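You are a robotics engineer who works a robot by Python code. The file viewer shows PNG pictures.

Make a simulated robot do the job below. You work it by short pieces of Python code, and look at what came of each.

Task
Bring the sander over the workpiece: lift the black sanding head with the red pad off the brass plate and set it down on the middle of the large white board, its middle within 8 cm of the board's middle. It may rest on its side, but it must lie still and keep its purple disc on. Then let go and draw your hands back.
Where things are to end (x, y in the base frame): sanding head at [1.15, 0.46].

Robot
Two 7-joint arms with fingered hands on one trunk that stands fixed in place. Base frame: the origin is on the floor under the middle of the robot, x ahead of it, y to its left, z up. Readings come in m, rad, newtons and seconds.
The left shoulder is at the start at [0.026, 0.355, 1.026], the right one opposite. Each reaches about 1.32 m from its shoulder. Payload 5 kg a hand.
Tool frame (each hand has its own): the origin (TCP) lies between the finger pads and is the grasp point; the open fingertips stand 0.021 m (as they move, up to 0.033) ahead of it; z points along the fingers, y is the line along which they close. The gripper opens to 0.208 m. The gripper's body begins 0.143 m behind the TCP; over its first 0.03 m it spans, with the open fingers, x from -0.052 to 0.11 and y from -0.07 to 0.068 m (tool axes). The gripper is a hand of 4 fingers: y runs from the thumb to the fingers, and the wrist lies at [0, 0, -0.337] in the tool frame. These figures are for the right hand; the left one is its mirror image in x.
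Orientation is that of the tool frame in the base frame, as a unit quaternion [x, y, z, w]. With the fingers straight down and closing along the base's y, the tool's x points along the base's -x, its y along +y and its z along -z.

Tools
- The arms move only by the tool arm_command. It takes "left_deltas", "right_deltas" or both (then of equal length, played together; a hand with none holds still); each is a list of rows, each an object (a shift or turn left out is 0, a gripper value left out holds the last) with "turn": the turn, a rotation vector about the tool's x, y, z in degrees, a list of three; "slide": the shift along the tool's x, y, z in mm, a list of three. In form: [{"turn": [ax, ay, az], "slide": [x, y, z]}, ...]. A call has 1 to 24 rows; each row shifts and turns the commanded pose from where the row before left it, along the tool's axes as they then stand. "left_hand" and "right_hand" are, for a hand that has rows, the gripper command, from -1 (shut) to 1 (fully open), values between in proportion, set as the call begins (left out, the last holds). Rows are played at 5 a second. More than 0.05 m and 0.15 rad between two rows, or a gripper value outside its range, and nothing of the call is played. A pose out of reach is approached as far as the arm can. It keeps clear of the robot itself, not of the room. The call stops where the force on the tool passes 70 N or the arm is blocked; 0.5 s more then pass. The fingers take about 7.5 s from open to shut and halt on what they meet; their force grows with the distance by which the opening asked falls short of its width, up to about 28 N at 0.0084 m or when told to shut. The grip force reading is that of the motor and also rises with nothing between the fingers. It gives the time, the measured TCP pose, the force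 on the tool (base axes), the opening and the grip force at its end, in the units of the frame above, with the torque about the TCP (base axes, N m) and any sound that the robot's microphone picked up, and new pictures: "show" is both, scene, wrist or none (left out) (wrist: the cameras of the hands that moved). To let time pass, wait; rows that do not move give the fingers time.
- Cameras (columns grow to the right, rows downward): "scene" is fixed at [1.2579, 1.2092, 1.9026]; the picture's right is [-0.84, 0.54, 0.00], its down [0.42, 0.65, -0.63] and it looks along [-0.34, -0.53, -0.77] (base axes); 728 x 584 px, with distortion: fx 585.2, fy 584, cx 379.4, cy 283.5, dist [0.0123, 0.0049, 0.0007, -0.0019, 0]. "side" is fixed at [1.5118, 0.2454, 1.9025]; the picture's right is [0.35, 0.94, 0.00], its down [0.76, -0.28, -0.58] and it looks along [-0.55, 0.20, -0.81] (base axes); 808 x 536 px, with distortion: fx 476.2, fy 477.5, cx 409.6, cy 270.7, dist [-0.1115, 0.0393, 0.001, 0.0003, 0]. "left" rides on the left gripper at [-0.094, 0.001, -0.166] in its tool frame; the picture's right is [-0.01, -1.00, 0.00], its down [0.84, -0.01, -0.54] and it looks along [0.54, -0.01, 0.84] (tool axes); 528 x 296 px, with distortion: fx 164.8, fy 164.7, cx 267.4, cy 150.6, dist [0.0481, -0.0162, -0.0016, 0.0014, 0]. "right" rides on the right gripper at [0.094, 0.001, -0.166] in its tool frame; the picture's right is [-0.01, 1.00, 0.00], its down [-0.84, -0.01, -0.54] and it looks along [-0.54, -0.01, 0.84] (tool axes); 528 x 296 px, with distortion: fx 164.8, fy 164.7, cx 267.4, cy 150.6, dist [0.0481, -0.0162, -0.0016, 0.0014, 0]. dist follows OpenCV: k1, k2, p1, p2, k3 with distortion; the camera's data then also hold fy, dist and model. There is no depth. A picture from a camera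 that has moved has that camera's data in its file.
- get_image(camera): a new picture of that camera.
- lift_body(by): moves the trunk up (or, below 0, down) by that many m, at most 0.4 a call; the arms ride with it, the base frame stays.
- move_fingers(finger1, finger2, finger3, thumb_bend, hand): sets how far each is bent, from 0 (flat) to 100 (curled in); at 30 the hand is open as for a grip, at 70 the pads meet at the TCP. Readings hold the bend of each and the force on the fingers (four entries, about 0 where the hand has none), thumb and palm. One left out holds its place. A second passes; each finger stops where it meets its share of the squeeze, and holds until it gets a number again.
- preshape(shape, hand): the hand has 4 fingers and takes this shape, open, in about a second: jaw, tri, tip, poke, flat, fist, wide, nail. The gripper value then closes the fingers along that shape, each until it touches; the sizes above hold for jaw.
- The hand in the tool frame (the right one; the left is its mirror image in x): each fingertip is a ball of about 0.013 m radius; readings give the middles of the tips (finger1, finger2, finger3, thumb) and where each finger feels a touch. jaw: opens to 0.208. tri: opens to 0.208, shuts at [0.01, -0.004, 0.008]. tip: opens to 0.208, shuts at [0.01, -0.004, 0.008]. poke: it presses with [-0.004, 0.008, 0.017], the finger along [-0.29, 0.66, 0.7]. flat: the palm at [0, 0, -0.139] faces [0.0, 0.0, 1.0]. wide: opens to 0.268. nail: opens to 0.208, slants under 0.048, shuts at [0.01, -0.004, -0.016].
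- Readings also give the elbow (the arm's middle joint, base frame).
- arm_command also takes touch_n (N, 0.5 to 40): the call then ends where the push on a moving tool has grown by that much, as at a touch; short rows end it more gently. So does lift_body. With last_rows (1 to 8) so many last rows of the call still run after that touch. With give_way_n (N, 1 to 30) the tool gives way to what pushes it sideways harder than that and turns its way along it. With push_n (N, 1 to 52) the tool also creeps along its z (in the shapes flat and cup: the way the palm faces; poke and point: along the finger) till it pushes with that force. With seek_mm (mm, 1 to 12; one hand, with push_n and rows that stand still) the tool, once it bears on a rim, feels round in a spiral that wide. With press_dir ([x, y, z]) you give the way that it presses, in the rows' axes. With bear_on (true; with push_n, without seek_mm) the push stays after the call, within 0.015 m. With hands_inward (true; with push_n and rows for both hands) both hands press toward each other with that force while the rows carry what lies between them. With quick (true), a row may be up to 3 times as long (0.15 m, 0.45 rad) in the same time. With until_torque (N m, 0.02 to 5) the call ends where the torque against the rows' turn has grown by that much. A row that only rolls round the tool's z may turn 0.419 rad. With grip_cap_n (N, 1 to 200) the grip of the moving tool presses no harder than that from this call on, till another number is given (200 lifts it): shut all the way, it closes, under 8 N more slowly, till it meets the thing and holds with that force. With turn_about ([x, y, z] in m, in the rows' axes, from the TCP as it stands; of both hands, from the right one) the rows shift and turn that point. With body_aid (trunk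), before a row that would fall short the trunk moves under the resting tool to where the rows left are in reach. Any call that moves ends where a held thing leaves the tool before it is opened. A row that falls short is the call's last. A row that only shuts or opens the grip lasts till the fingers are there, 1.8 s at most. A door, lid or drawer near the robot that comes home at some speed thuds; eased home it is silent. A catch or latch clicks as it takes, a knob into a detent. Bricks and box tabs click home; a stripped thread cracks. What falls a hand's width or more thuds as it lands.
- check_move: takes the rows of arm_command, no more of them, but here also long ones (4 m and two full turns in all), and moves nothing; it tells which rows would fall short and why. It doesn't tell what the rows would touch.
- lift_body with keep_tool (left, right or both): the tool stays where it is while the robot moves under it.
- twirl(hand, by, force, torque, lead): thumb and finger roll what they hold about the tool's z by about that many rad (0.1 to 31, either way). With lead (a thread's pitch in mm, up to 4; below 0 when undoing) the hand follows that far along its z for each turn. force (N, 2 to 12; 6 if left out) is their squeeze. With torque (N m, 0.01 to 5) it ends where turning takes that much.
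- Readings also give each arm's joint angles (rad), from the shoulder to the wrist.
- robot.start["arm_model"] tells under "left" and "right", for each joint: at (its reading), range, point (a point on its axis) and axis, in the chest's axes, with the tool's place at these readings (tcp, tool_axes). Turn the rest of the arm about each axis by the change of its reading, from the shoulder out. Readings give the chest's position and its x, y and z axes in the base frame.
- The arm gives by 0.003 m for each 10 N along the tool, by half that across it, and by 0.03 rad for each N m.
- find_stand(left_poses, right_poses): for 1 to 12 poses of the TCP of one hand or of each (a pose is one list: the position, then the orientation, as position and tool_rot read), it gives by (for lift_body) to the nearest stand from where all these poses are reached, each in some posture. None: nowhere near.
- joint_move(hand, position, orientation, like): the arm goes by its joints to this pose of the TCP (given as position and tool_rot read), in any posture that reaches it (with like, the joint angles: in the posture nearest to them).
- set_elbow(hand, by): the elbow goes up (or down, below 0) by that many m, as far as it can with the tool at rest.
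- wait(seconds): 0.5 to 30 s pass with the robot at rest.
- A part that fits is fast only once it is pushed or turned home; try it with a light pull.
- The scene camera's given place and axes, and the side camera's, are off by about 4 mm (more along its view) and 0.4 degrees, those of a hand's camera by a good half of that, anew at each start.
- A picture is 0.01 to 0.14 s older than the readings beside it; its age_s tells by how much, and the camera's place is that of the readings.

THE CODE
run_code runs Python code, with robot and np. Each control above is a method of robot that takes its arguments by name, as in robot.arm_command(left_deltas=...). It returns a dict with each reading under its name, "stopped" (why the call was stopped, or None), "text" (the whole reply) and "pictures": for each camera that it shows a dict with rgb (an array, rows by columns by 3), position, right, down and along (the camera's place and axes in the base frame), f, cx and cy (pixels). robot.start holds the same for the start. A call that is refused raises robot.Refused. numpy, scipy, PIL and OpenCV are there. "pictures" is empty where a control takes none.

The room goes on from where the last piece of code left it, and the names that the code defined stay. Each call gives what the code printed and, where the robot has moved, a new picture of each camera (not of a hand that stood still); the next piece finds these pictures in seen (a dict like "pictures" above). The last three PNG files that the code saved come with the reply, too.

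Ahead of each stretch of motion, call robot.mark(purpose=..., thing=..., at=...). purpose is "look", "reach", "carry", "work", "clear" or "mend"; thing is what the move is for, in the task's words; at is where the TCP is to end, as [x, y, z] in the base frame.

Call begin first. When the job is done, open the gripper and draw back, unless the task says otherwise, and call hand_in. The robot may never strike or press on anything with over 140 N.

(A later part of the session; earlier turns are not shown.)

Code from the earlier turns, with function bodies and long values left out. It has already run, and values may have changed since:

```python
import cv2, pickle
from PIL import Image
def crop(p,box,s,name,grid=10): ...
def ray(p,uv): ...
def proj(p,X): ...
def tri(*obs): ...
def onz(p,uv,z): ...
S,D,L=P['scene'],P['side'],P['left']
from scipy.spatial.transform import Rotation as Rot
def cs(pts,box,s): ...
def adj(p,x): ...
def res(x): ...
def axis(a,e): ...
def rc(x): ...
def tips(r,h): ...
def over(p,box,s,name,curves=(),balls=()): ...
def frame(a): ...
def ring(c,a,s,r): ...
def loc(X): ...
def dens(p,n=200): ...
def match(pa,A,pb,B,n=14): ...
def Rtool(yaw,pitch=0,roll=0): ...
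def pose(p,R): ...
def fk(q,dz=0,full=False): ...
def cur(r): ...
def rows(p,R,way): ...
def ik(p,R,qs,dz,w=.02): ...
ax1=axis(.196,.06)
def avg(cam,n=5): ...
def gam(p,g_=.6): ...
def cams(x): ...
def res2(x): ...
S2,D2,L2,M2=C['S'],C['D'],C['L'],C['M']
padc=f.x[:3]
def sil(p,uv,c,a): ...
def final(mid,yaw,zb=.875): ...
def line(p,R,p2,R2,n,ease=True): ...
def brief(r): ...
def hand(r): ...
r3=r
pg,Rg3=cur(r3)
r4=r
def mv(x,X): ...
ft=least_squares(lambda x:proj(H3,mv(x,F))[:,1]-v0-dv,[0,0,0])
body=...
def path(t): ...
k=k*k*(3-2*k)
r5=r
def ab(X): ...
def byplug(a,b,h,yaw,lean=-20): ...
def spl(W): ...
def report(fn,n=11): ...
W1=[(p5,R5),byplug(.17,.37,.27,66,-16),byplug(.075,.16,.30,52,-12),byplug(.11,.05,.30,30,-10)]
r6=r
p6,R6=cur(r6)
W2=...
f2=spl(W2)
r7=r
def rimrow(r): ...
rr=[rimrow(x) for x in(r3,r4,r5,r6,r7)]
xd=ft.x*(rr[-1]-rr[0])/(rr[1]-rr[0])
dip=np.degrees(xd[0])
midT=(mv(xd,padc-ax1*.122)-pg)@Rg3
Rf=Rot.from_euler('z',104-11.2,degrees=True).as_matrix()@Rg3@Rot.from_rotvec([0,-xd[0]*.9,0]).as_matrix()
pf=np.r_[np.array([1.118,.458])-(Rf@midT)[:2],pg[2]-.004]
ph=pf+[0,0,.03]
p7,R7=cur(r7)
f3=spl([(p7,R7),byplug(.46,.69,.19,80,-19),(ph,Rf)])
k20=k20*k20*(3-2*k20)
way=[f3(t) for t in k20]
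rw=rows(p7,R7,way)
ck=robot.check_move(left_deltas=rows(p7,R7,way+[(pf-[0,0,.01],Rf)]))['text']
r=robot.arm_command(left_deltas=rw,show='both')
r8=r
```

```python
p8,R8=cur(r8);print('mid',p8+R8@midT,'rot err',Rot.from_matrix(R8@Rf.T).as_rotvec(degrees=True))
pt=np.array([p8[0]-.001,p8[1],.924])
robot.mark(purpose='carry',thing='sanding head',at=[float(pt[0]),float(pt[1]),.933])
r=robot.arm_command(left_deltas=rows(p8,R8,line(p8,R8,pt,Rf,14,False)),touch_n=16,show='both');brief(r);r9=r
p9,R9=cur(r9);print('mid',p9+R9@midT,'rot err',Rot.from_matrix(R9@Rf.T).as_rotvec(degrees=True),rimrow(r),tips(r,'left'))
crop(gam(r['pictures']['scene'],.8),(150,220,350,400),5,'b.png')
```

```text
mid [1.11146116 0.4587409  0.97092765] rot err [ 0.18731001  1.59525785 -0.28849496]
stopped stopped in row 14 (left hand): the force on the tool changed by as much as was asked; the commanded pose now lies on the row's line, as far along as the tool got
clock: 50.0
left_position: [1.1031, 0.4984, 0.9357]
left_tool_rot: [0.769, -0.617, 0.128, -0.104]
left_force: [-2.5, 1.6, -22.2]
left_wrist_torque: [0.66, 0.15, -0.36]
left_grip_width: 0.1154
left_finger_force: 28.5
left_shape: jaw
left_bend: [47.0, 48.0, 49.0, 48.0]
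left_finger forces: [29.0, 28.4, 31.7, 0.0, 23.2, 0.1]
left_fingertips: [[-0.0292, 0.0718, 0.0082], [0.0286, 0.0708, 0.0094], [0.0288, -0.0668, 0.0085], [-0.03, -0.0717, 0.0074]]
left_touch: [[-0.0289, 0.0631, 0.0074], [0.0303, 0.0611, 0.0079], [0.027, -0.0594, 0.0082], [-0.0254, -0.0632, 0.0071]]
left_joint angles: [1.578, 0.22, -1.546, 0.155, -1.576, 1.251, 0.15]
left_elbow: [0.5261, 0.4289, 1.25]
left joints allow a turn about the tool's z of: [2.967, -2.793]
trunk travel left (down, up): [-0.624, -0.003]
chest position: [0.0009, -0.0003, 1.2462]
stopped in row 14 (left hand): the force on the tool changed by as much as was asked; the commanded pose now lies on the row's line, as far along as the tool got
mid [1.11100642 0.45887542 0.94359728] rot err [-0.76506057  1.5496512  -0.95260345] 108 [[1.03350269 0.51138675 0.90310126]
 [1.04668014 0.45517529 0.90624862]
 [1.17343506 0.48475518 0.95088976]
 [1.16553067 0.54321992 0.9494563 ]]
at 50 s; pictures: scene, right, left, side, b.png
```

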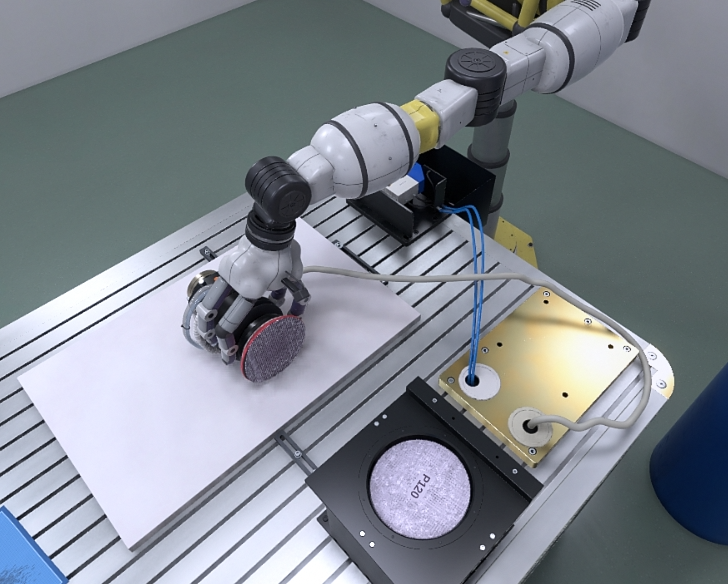

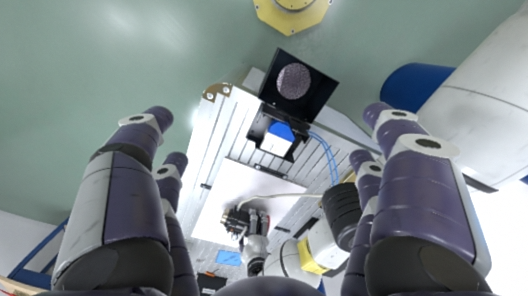

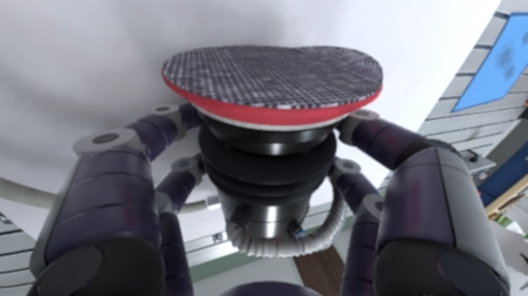

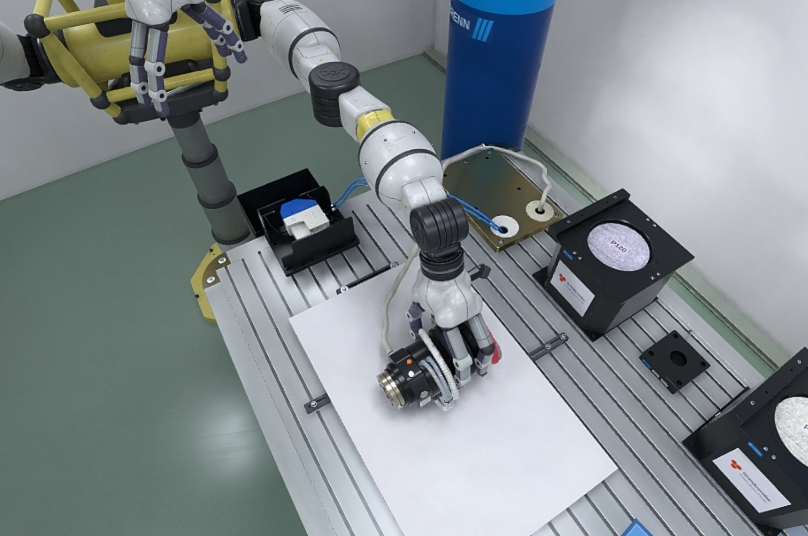

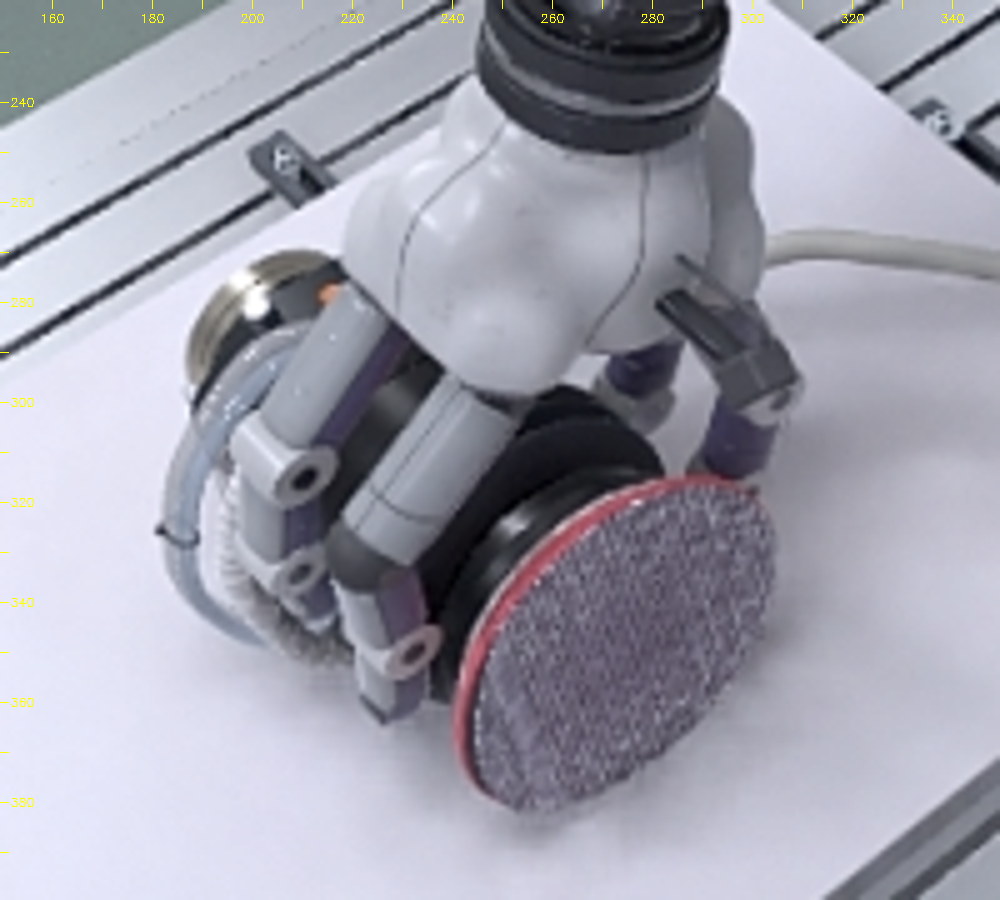

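```python
robot.mark(purpose='carry',thing='sanding head',at=[float(p9[0]),float(p9[1]),.932])
r=robot.arm_command(left_deltas=rows(p9,R9,line(p9,R9,p9-[0,0,.005],R9,4,False))+[dict(slide=[0,0,0])]*2,show='both');brief(r);r10=r
p10,R10=cur(r);print('mid',p10+R10@midT,'rot err',Rot.from_matrix(R10@Rf.T).as_rotvec(degrees=True),rimrow(r),tips(r,'left'))
```

```text
stopped None
clock: 52.2
left_position: [1.1032, 0.4979, 0.9354]
left_tool_rot: [0.768, -0.617, 0.131, -0.106]
left_force: [-1.9, 0.9, -14.7]
left_mean force: [-1.99, 1.44, -16.25]
left_wrist_torque: [0.67, 0.03, -0.45]
left_grip_width: 0.1154
left_finger_force: 27.3
left_shape: jaw
left_bend: [47.0, 48.0, 49.0, 48.0]
left_finger forces: [28.0, 27.7, 32.2, 0.0, 23.2, 0.0]
left_fingertips: [[-0.0292, 0.0718, 0.0082], [0.0286, 0.0708, 0.0094], [0.0288, -0.0668, 0.0085], [-0.03, -0.0717, 0.0074]]
left_touch: [[-0.0294, 0.0628, 0.0072], [0.0299, 0.0612, 0.0074], [0.0266, -0.0598, 0.0068], [-0.0249, -0.0639, 0.0068]]
left_joint angles: [1.583, 0.164, -1.641, 0.04, -1.464, 1.244, 0.087]
left_elbow: [0.5283, 0.4023, 1.2429]
left joints allow a turn about the tool's z of: [2.967, -2.793]
trunk travel left (down, up): [-0.624, -0.003]
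chest position: [0.001, 0.0006, 1.2423]
mid [1.11099489 0.45836817 0.94337148] rot err [-0.78447301  1.12916103 -1.03290178] 109 [[1.03386156 0.5109666  0.90228558]
 [1.04693972 0.45473879 0.90555288]
 [1.17340313 0.48416698 0.9511116 ]
 [1.16558835 0.54264169 0.94959595]]
at 52 s; pictures: scene, side
```

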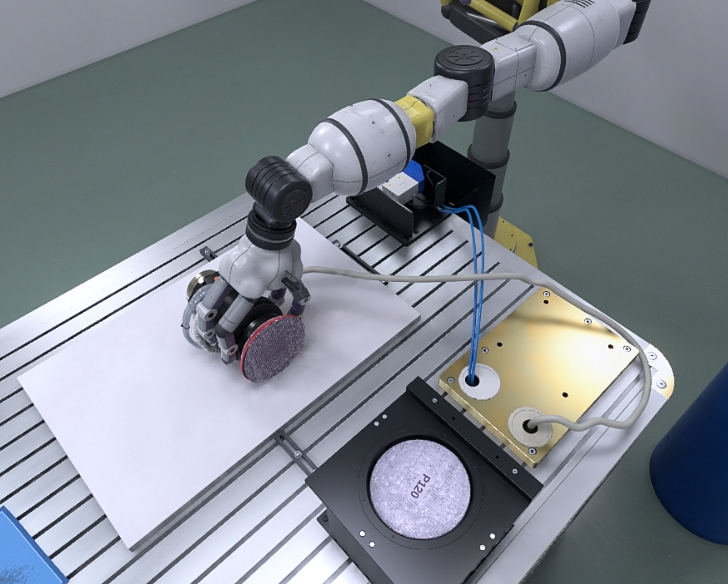

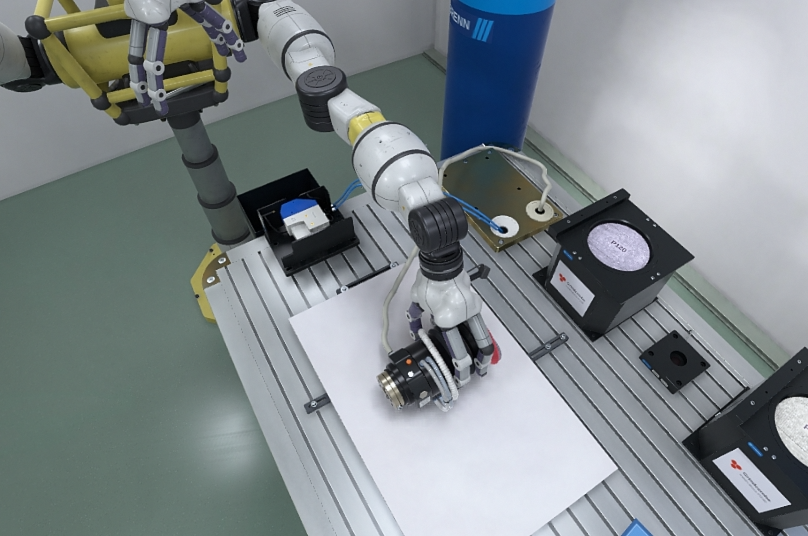

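```python
pc=p10-R10[:,2]*.16+[-.14,0,.07]
robot.mark(purpose='clear',thing='sanding head',at=[float(v) for v in pc])
r=robot.arm_command(left_deltas=[dict(slide=[0,0,0])]*3,left_hand=.55,show='both');brief(r);r11=r
print(tips(r,'left'))
crop(gam(r['pictures']['scene'],.8),(150,220,350,400),5,'b.png');crop(gam(r['pictures']['left']),(90,0,450,290),3,'a.png')
```

```text
stopped None
clock: 55.2
left_position: [1.1025, 0.4985, 0.9368]
left_tool_rot: [0.767, -0.62, 0.128, -0.105]
left_force: [-0.7, 0.0, 0.1]
left_mean force: [-0.41, 0.17, -3.67]
left_wrist_torque: [0.03, 0.01, 0.01]
left_grip_width: 0.1623
left_finger_force: 0.1
left_shape: jaw
left_bend: [39.0, 39.0, 39.0, 39.0]
left_finger forces: [0.0, 0.1, 0.1, 0.1, 0.0, 0.1]
left_fingertips: [[-0.0288, 0.0931, 0.0092], [0.029, 0.0935, 0.0083], [0.029, -0.0937, 0.0089], [-0.0304, -0.093, 0.0081]]
left_joint angles: [1.585, 0.218, -1.648, 0.152, -1.473, 1.243, 0.14]
left_elbow: [0.5243, 0.4312, 1.2491]
left joints allow a turn about the tool's z of: [3.142, 0.0]
trunk travel left (down, up): [-0.623, -0.002]
chest position: [0.0005, 0.0002, 1.2452]
[[1.01375229 0.50720503 0.89642975]
 [1.02456269 0.45059867 0.90097573]
 [1.19775189 0.48976747 0.96026744]
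 [1.18505227 0.54770426 0.95687071]]
at 55 s; pictures: scene, left, side, b.png, a.png
```

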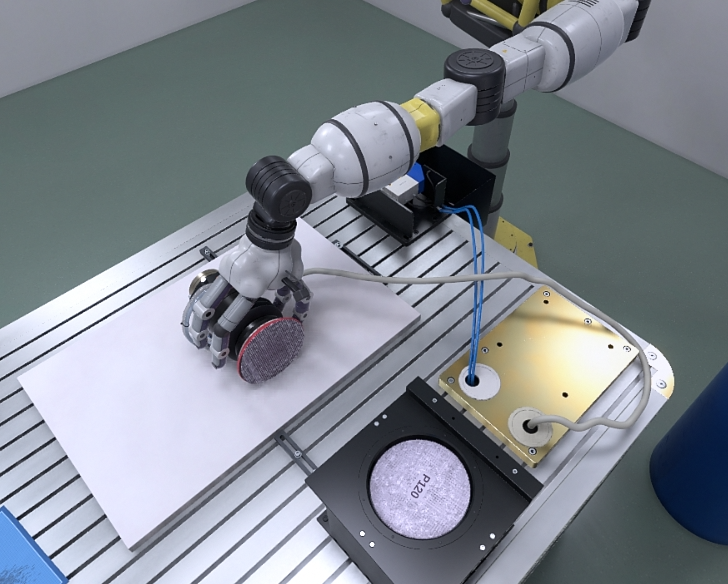

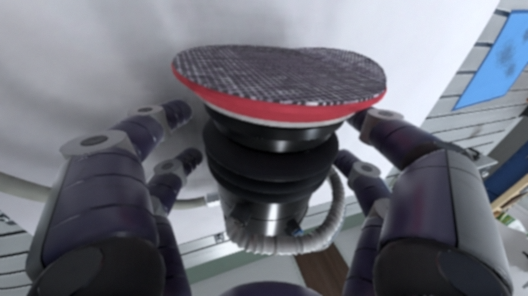

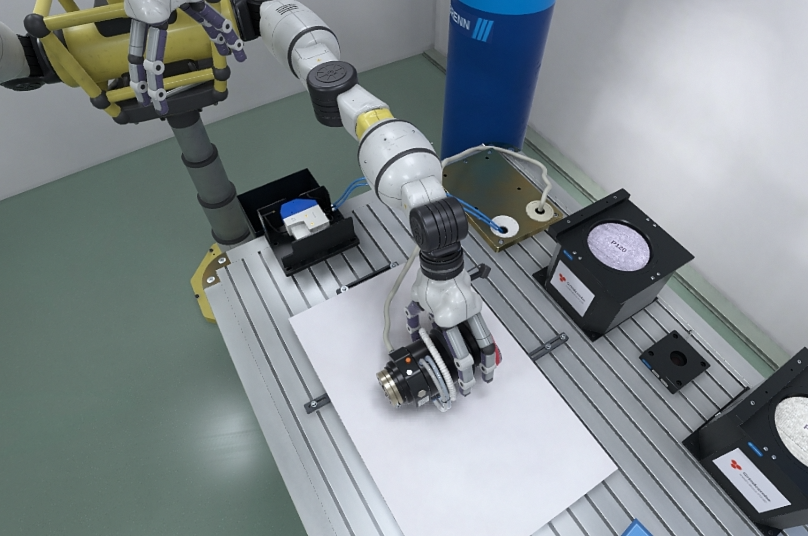

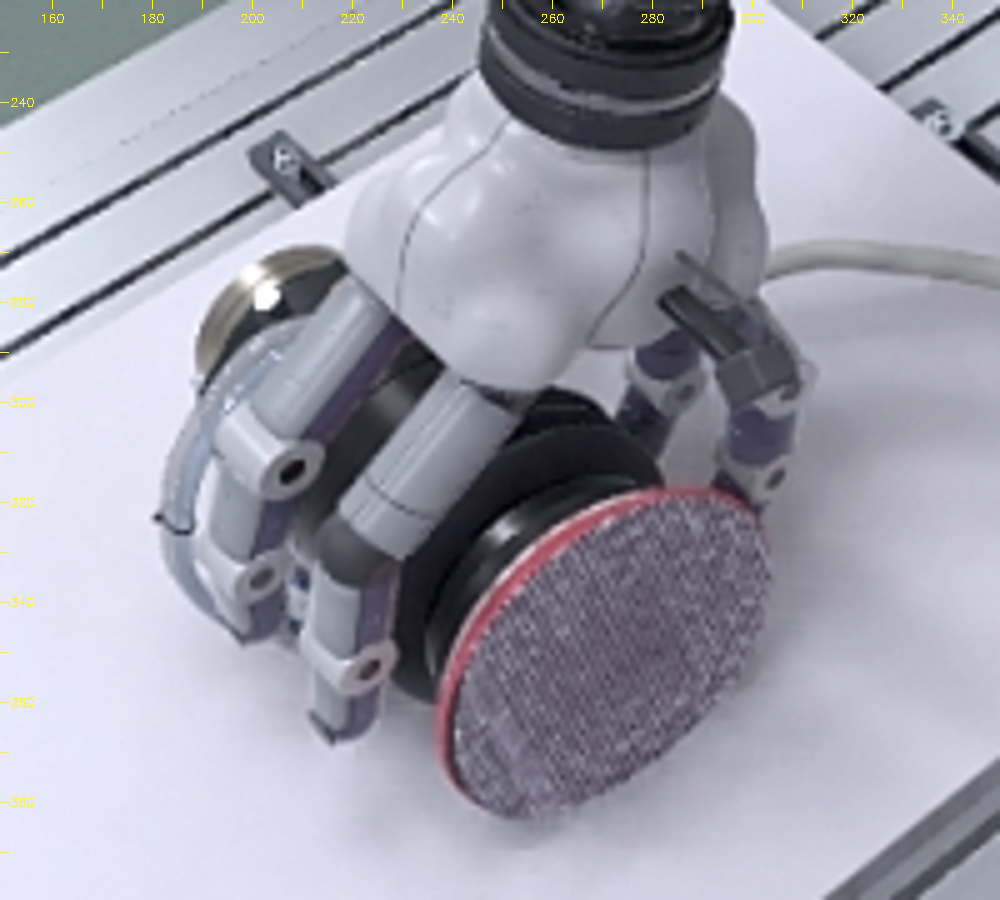

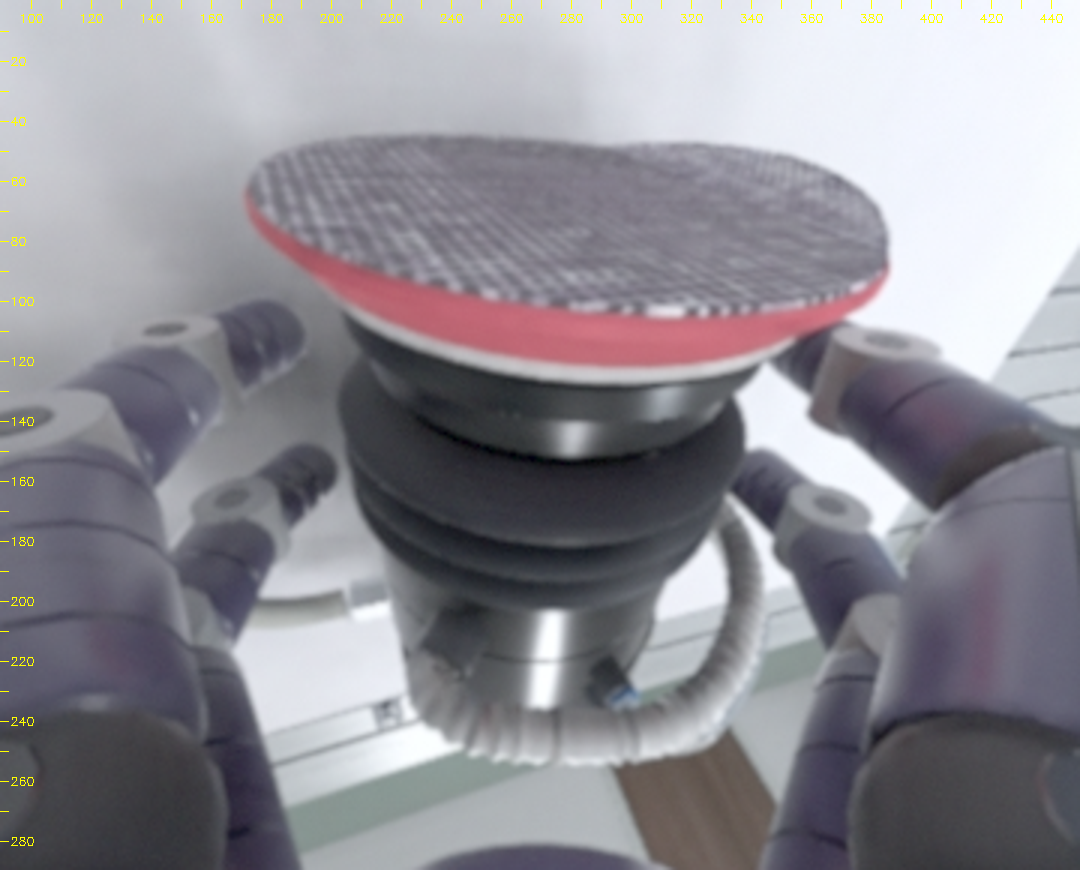

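```python
import time
def redc(p,box):
    a=p['rgb'][box[1]:box[3],box[0]:box[2]].astype(float);m=(a[...,0]>1.5*a[...,1]+10)&(a[...,0]>1.3*a[...,2]);y,x=np.nonzero(m);return round(x.mean()+box[0],2),round(y.mean()+box[1],2),len(x)
bx=(140,40,410,140)
c0=redc(r11['pictures']['left'],bx);c1=redc(seen['left'],bx);time.sleep(2)
gi=robot.get_image(camera='left');c2=redc(gi['pictures']['left'],bx);print(c0,c1,c2,gi.get('clock'))
if abs(c2[0]-c1[0])<1.5:
    p,R=cur(r11);z=R[:,2]
    pm=p-z*.12;pc=p-z*.19+[-.16,.01,.08]
    pts=[p-z*d for d in(.004,.014,.032,.057,.087,.12)]
    for t in(.17,.34,.5,.65,.78,.89,.97,1):pts.append((1-t)**2*pm+2*t*(1-t)*(pm-z*.11)+t*t*pc)
    rw=rows(p,R,[(x,R) for x in pts]);ck=robot.check_move(left_deltas=rw)['text'];print(ck)
    assert ck.startswith('every')
    robot.mark(purpose='clear',thing='sanding head',at=[float(v) for v in pc])
    r=robot.arm_command(left_deltas=rw,left_hand=1,show='both');brief(r);r12=r
```

```text
(np.float64(275.56), np.float64(105.88), 2863) (np.float64(275.6), np.float64(105.89), 2865) (np.float64(275.6), np.float64(105.86), 2860) None
left hand would fall short: row 3, 4, 5, 6, 7, 8, 9, 10, 11, 12, 13, 14 (row 3: joint 4 at its end (1 is at the shoulder); short by 0.018 m and 0.0 rad; another posture of the arm reaches the last pose; with body_aid the robot looks for a place from which the rows are in reach)
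left fingertips at the last pose, as now bent (base frame): [[0.791, 0.511, 1.145], [0.802, 0.454, 1.149], [0.975, 0.497, 1.211], [0.961, 0.554, 1.207]]
Traceback (most recent call last):
  File "code31", line 13, in <module>
    assert ck.startswith('every')
           ~~~~~~~~~~~~~^^^^^^^^^
AssertionError
at 55 s; pictures: scene, side
```

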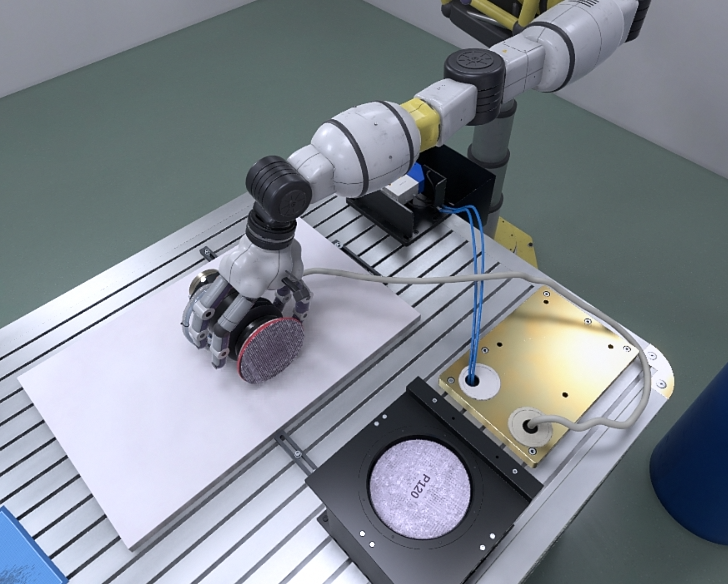

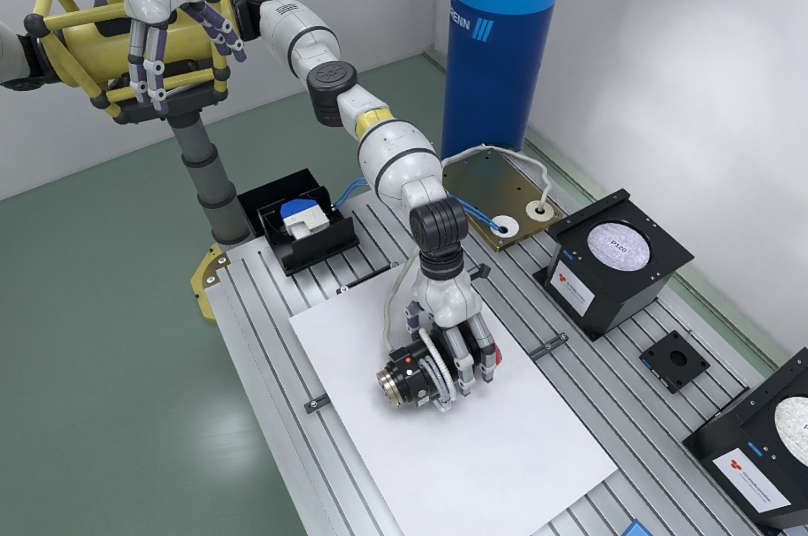

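```python
p,R=cur(r11);z=R[:,2]
tests={'big':[p-z*.04,p-z*.08,p-z*.12],
'tiny':[p-z*d for d in(.001,.002,.004,.008,.016,.03,.06,.1)],
'up':[p+[0,0,.01],p+[0,0,.03],p+[-.003,0,.06],p+[-.015,0,.1],p+[-.04,0,.14]],
'up2':[p+[.002,0,.015],p+[.002,0,.04],p+[-.01,0,.07],p+[-.03,0,.1],p+[-.05,0,.14]],
'arc':[p+[-(h+.008)**2/1.96,0,h] for h in(.01,.03,.06,.1,.14,.18,.22)],
'mid':[p-z*d for d in(.012,.035,.07,.11)]}
for n,pts in tests.items():print(n,robot.check_move(left_deltas=rows(p,R,[(x,R) for x in pts]))['text'].split('\n')[0])
```

```text
big left hand would fall short: row 1 (row 1: the arm is stretched; short by 0.034 m and 0.017 rad; another posture of the arm reaches the last pose; with body_aid the robot looks for a place from which the rows are in reach)
tiny left hand would fall short: row 5, 7, 8 (row 5: joint 4 at its end (1 is at the shoulder); short by 0.009 m and 0.0 rad; another posture of the arm reaches the last pose; with body_aid the robot looks for a place from which the rows are in reach)
up left hand would fall short: row 4, 5 (row 4: joint 4 at its end (1 is at the shoulder); short by 0.032 m and 0.0 rad; another posture of the arm reaches the last pose; with body_aid the robot looks for a place from which the rows are in reach)
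up2 every row is in reach
arc left hand would fall short: row 5 (row 5: joint 4 at its end (1 is at the shoulder); short by 0.01 m and 0.017 rad; another posture of the arm reaches the last pose; with body_aid the robot looks for a place from which the rows are in reach)
mid left hand would fall short: row 2, 3, 4 (row 2: joint 4 at its end (1 is at the shoulder); short by 0.024 m and 0.0 rad; another posture of the arm reaches the last pose; with body_aid the robot looks for a place from which the rows are in reach)
at 55 s; pictures: scene, side
```

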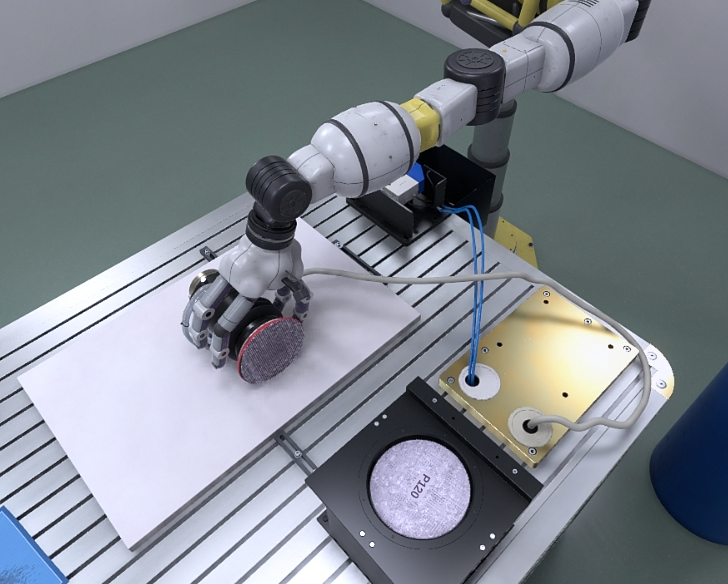

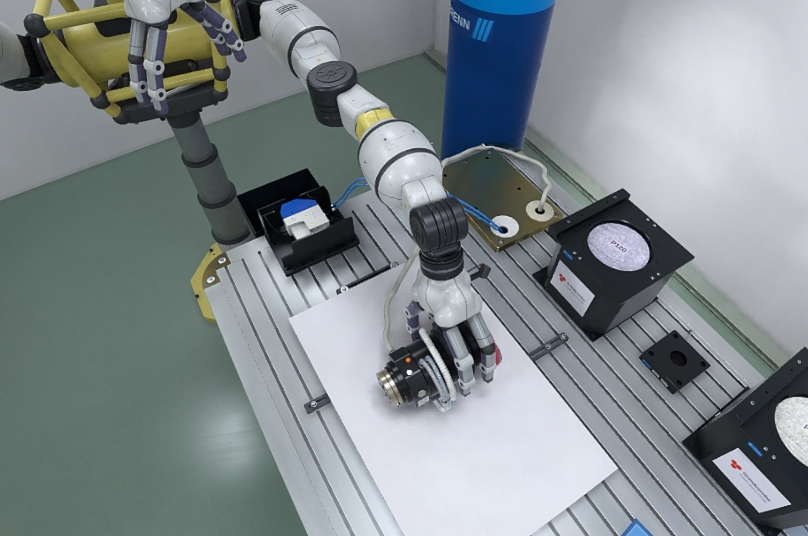

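```python
tail=[[-.03,0,.1],[-.05,0,.14],[-.075,.002,.175],[-.105,.004,.205],[-.14,.006,.228],[-.175,.008,.243],[-.205,.01,.252],[-.225,.01,.256],[-.232,.01,.257]]
cands=[[[.001,0,.004],[.002,0,.012],[.002,0,.025],[.002,0,.043],[-.01,0,.07]],[[.002,0,.005],[.002,0,.015],[.002,0,.04],[-.01,0,.07]],[[.002,0,.015],[.002,0,.04],[-.01,0,.07]]]
rw=None
for c in cands:
    x=rows(p,R,[(p+d,R) for d in c+tail]);ck=robot.check_move(left_deltas=x)['text'].split('\n')[0];print(ck)
    if ck.startswith('every'):rw=x;break
assert rw
robot.mark(purpose='clear',thing='sanding head',at=[float(v) for v in p+tail[-1]])
r=robot.arm_command(left_deltas=rw,left_hand=1,show='both');brief(r);r12=r
```

```text
every row is in reach
stopped None
clock: 59.2
left_position: [0.8701, 0.5032, 1.1834]
left_tool_rot: [0.772, -0.611, 0.131, -0.111]
left_force: [0.5, 0.1, -0.2]
left_wrist_torque: [0.01, 0.03, 0.0]
left_grip_width: 0.2082
left_finger_force: 0.0
left_shape: jaw
left_bend: [30.0, 30.0, 30.0, 30.0]
left_finger forces: [0.0, 0.0, 0.0, 0.0, 0.1, 0.0]
left_fingertips: [[-0.0291, 0.1169, 0.0091], [0.0295, 0.1174, 0.0082], [0.0293, -0.1172, 0.0092], [-0.0302, -0.1175, 0.0084]]
left_joint angles: [1.972, 0.86, -1.677, 1.424, -1.534, 1.517, 0.789]
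left_elbow: [0.3529, 0.7188, 1.3823]
left joints allow a turn about the tool's z of: [3.665, -2.094]
trunk travel left (down, up): [-0.623, -0.002]
chest position: [0.0005, 0.0002, 1.2448]
at 59 s; pictures: scene, left, side
```

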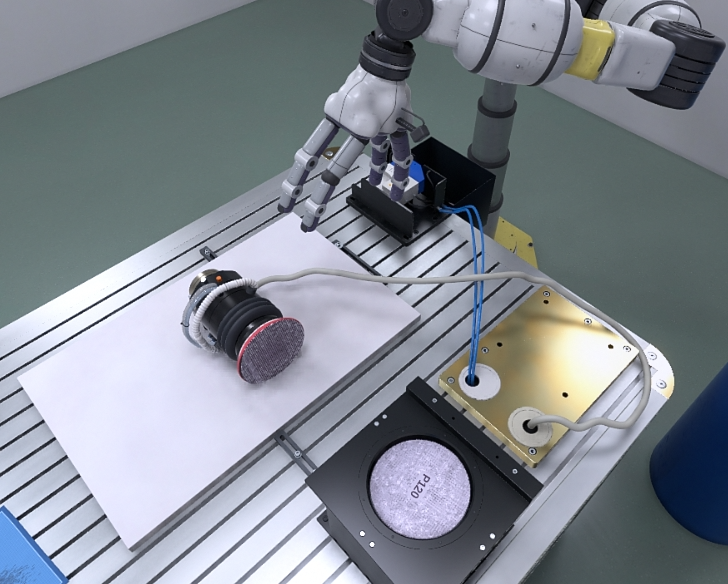

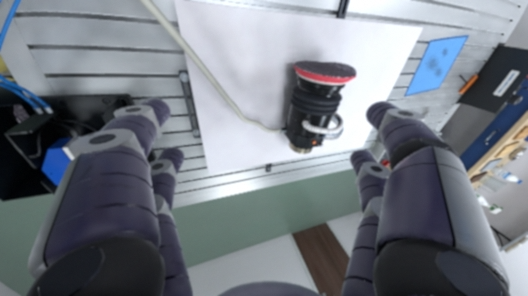

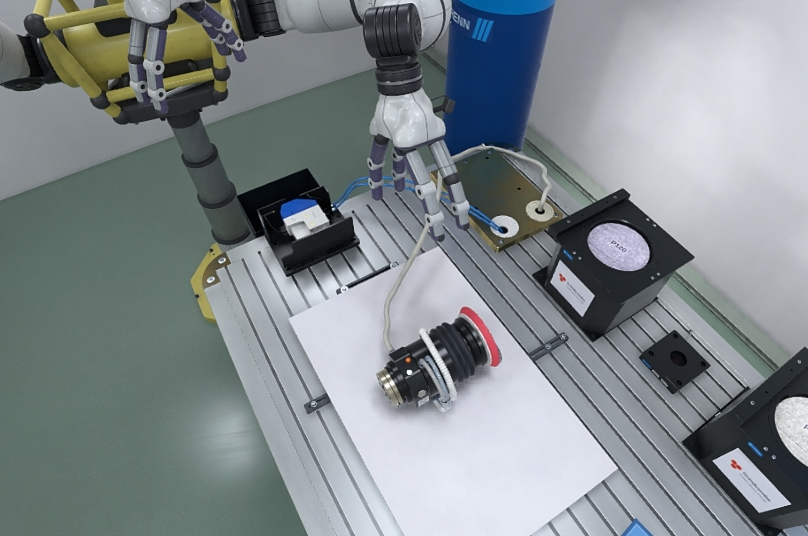

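```python
A=dict(seen)
robot.wait(seconds=3)
Bs=robot.get_image(camera='scene')['pictures']['scene'];Bd=robot.get_image(camera='side')['pictures']['side'];Bl=robot.get_image(camera='left')['pictures']['left']
def shift(a,b,box):
    f_=lambda p:cv2.cvtColor(p['rgb'][box[1]:box[3],box[0]:box[2]],cv2.COLOR_RGB2GRAY).astype(np.float32)
    return np.round(cv2.findTransformECC(f_(a),f_(b),np.eye(2,3,dtype=np.float32),cv2.MOTION_TRANSLATION)[1][:,2],2)
print('px drift',shift(A['scene'],Bs,(225,305,320,395)),shift(A['side'],Bd,(365,295,515,425)),shift(A['left'],Bl,(280,50,362,160)))
Sf=dict(S2,rgb=Bs['rgb']);Df=dict(D2,rgb=Bd['rgb']);Lf=hand(r12)
o=tri((Sf,(218.5,279)),(Df,(408.5,359.5)),(Lf,(314.5,142)));print('orange',o)
pc_=onz(Sf,(272,351),.9515);print('pad',pc_)
m0=padc-ax1*.122;o0=np.array([0.5103,0.8487,1.0093])
an=np.arctan2(*(pc_-o[0])[1::-1])-np.arctan2(*(padc-o0)[1::-1]);Rz=Rot.from_euler('z',an).as_matrix()
mid=(pc_+Rz@(m0-padc)+o[0]+Rz@(m0-o0))/2
bc=np.mean([onz(S2,u_,.875) for u_ in [(291.7,211.5),(420,315),(130,548.5),(17,378)]],0)
print('middle',mid,'board',bc,'off',np.linalg.norm(mid[:2]-[1.15,.46]),np.linalg.norm((mid-bc)[:2]))
cv=[ring(pc_,Rz@ax1,s,r_) for s,r_ in[(0,.075),(.122,.06),(.245,.04)]]
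over(Sf,(160,240,340,400),5,'a.png',cv);over(Df,(355,285,525,435),5,'b.png',cv)
Image.fromarray(np.clip(np.abs(Bs['rgb'].astype(int)-S['rgb'])*3,0,255).astype(np.uint8)).save('c.png')
```

```text
px drift [-0.  0.] [-0.01 -0.01] [ 0.06 -0.06]
orange (array([1.1124, 0.3988, 1.0044]), [0.0002, 0.0005, 0.0005])
pad [1.0912 0.5772 0.9515]
middle [1.11223941 0.45922205 0.94356532] board [1.147425 0.461375 0.875   ] off 0.03776859831390644 0.0352513915169511
at 62 s; pictures: scene, side, a.png, b.png, c.png
```

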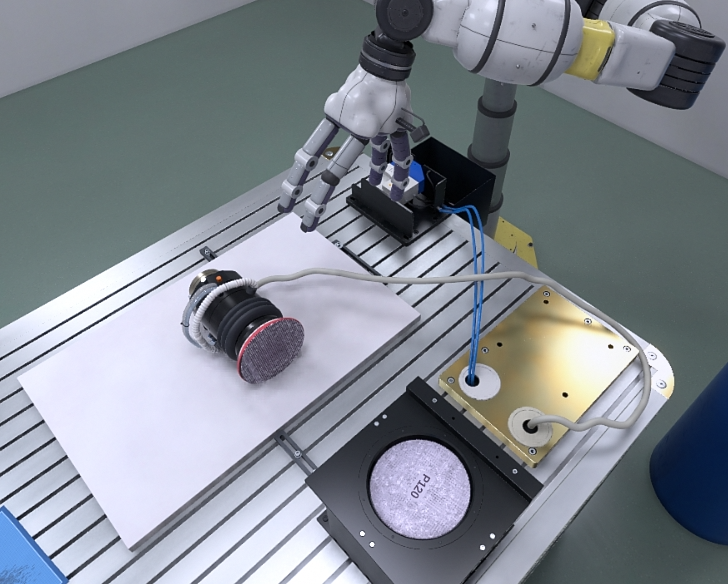

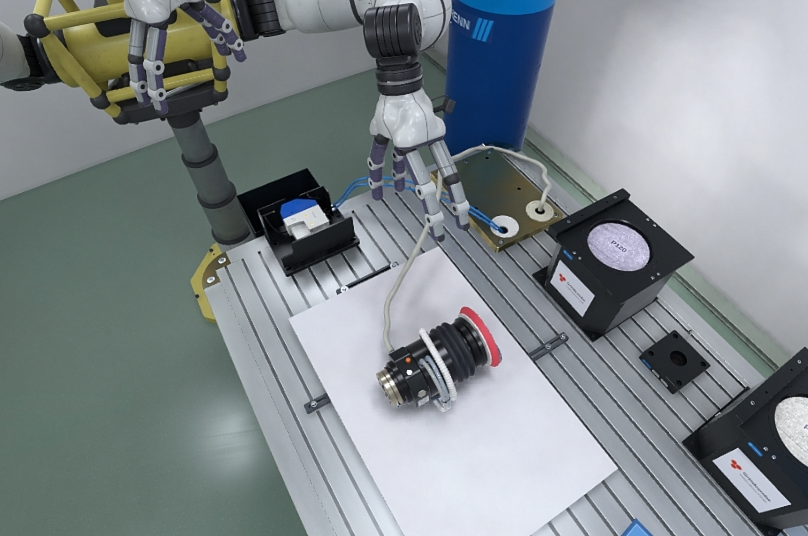

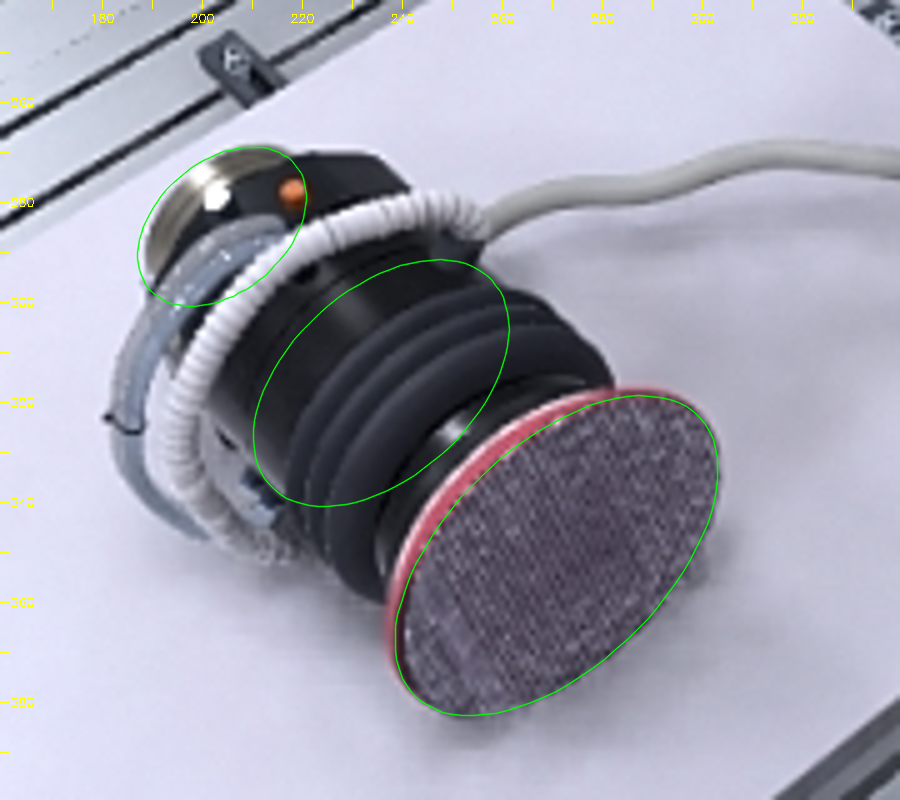

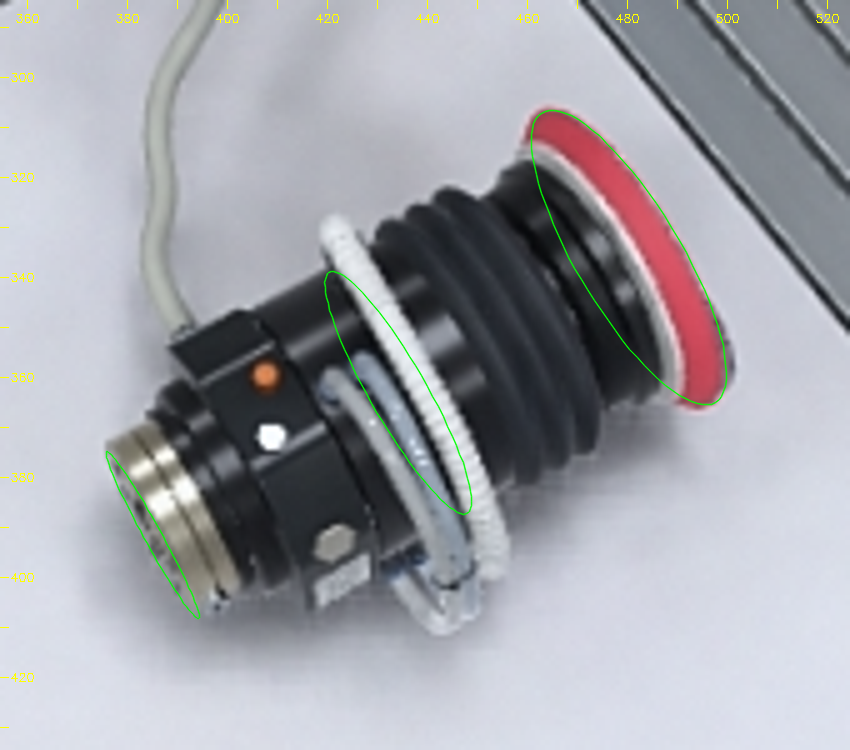

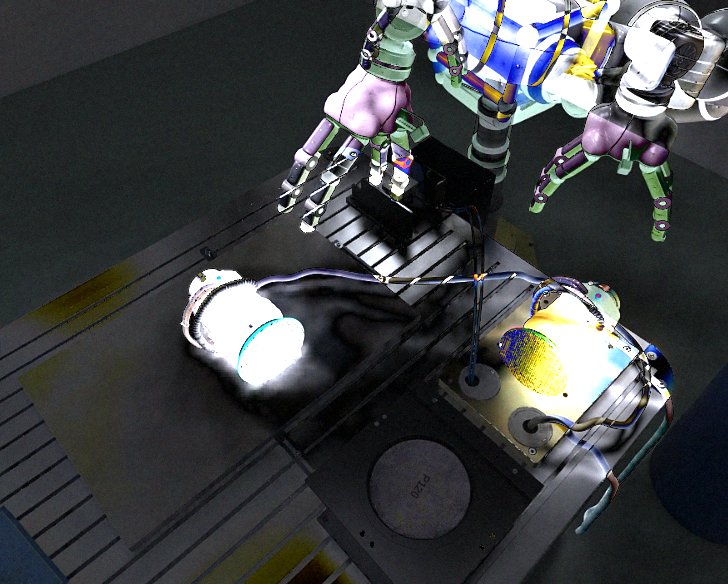

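Request:
hand_in()

```text
Handed in.
```

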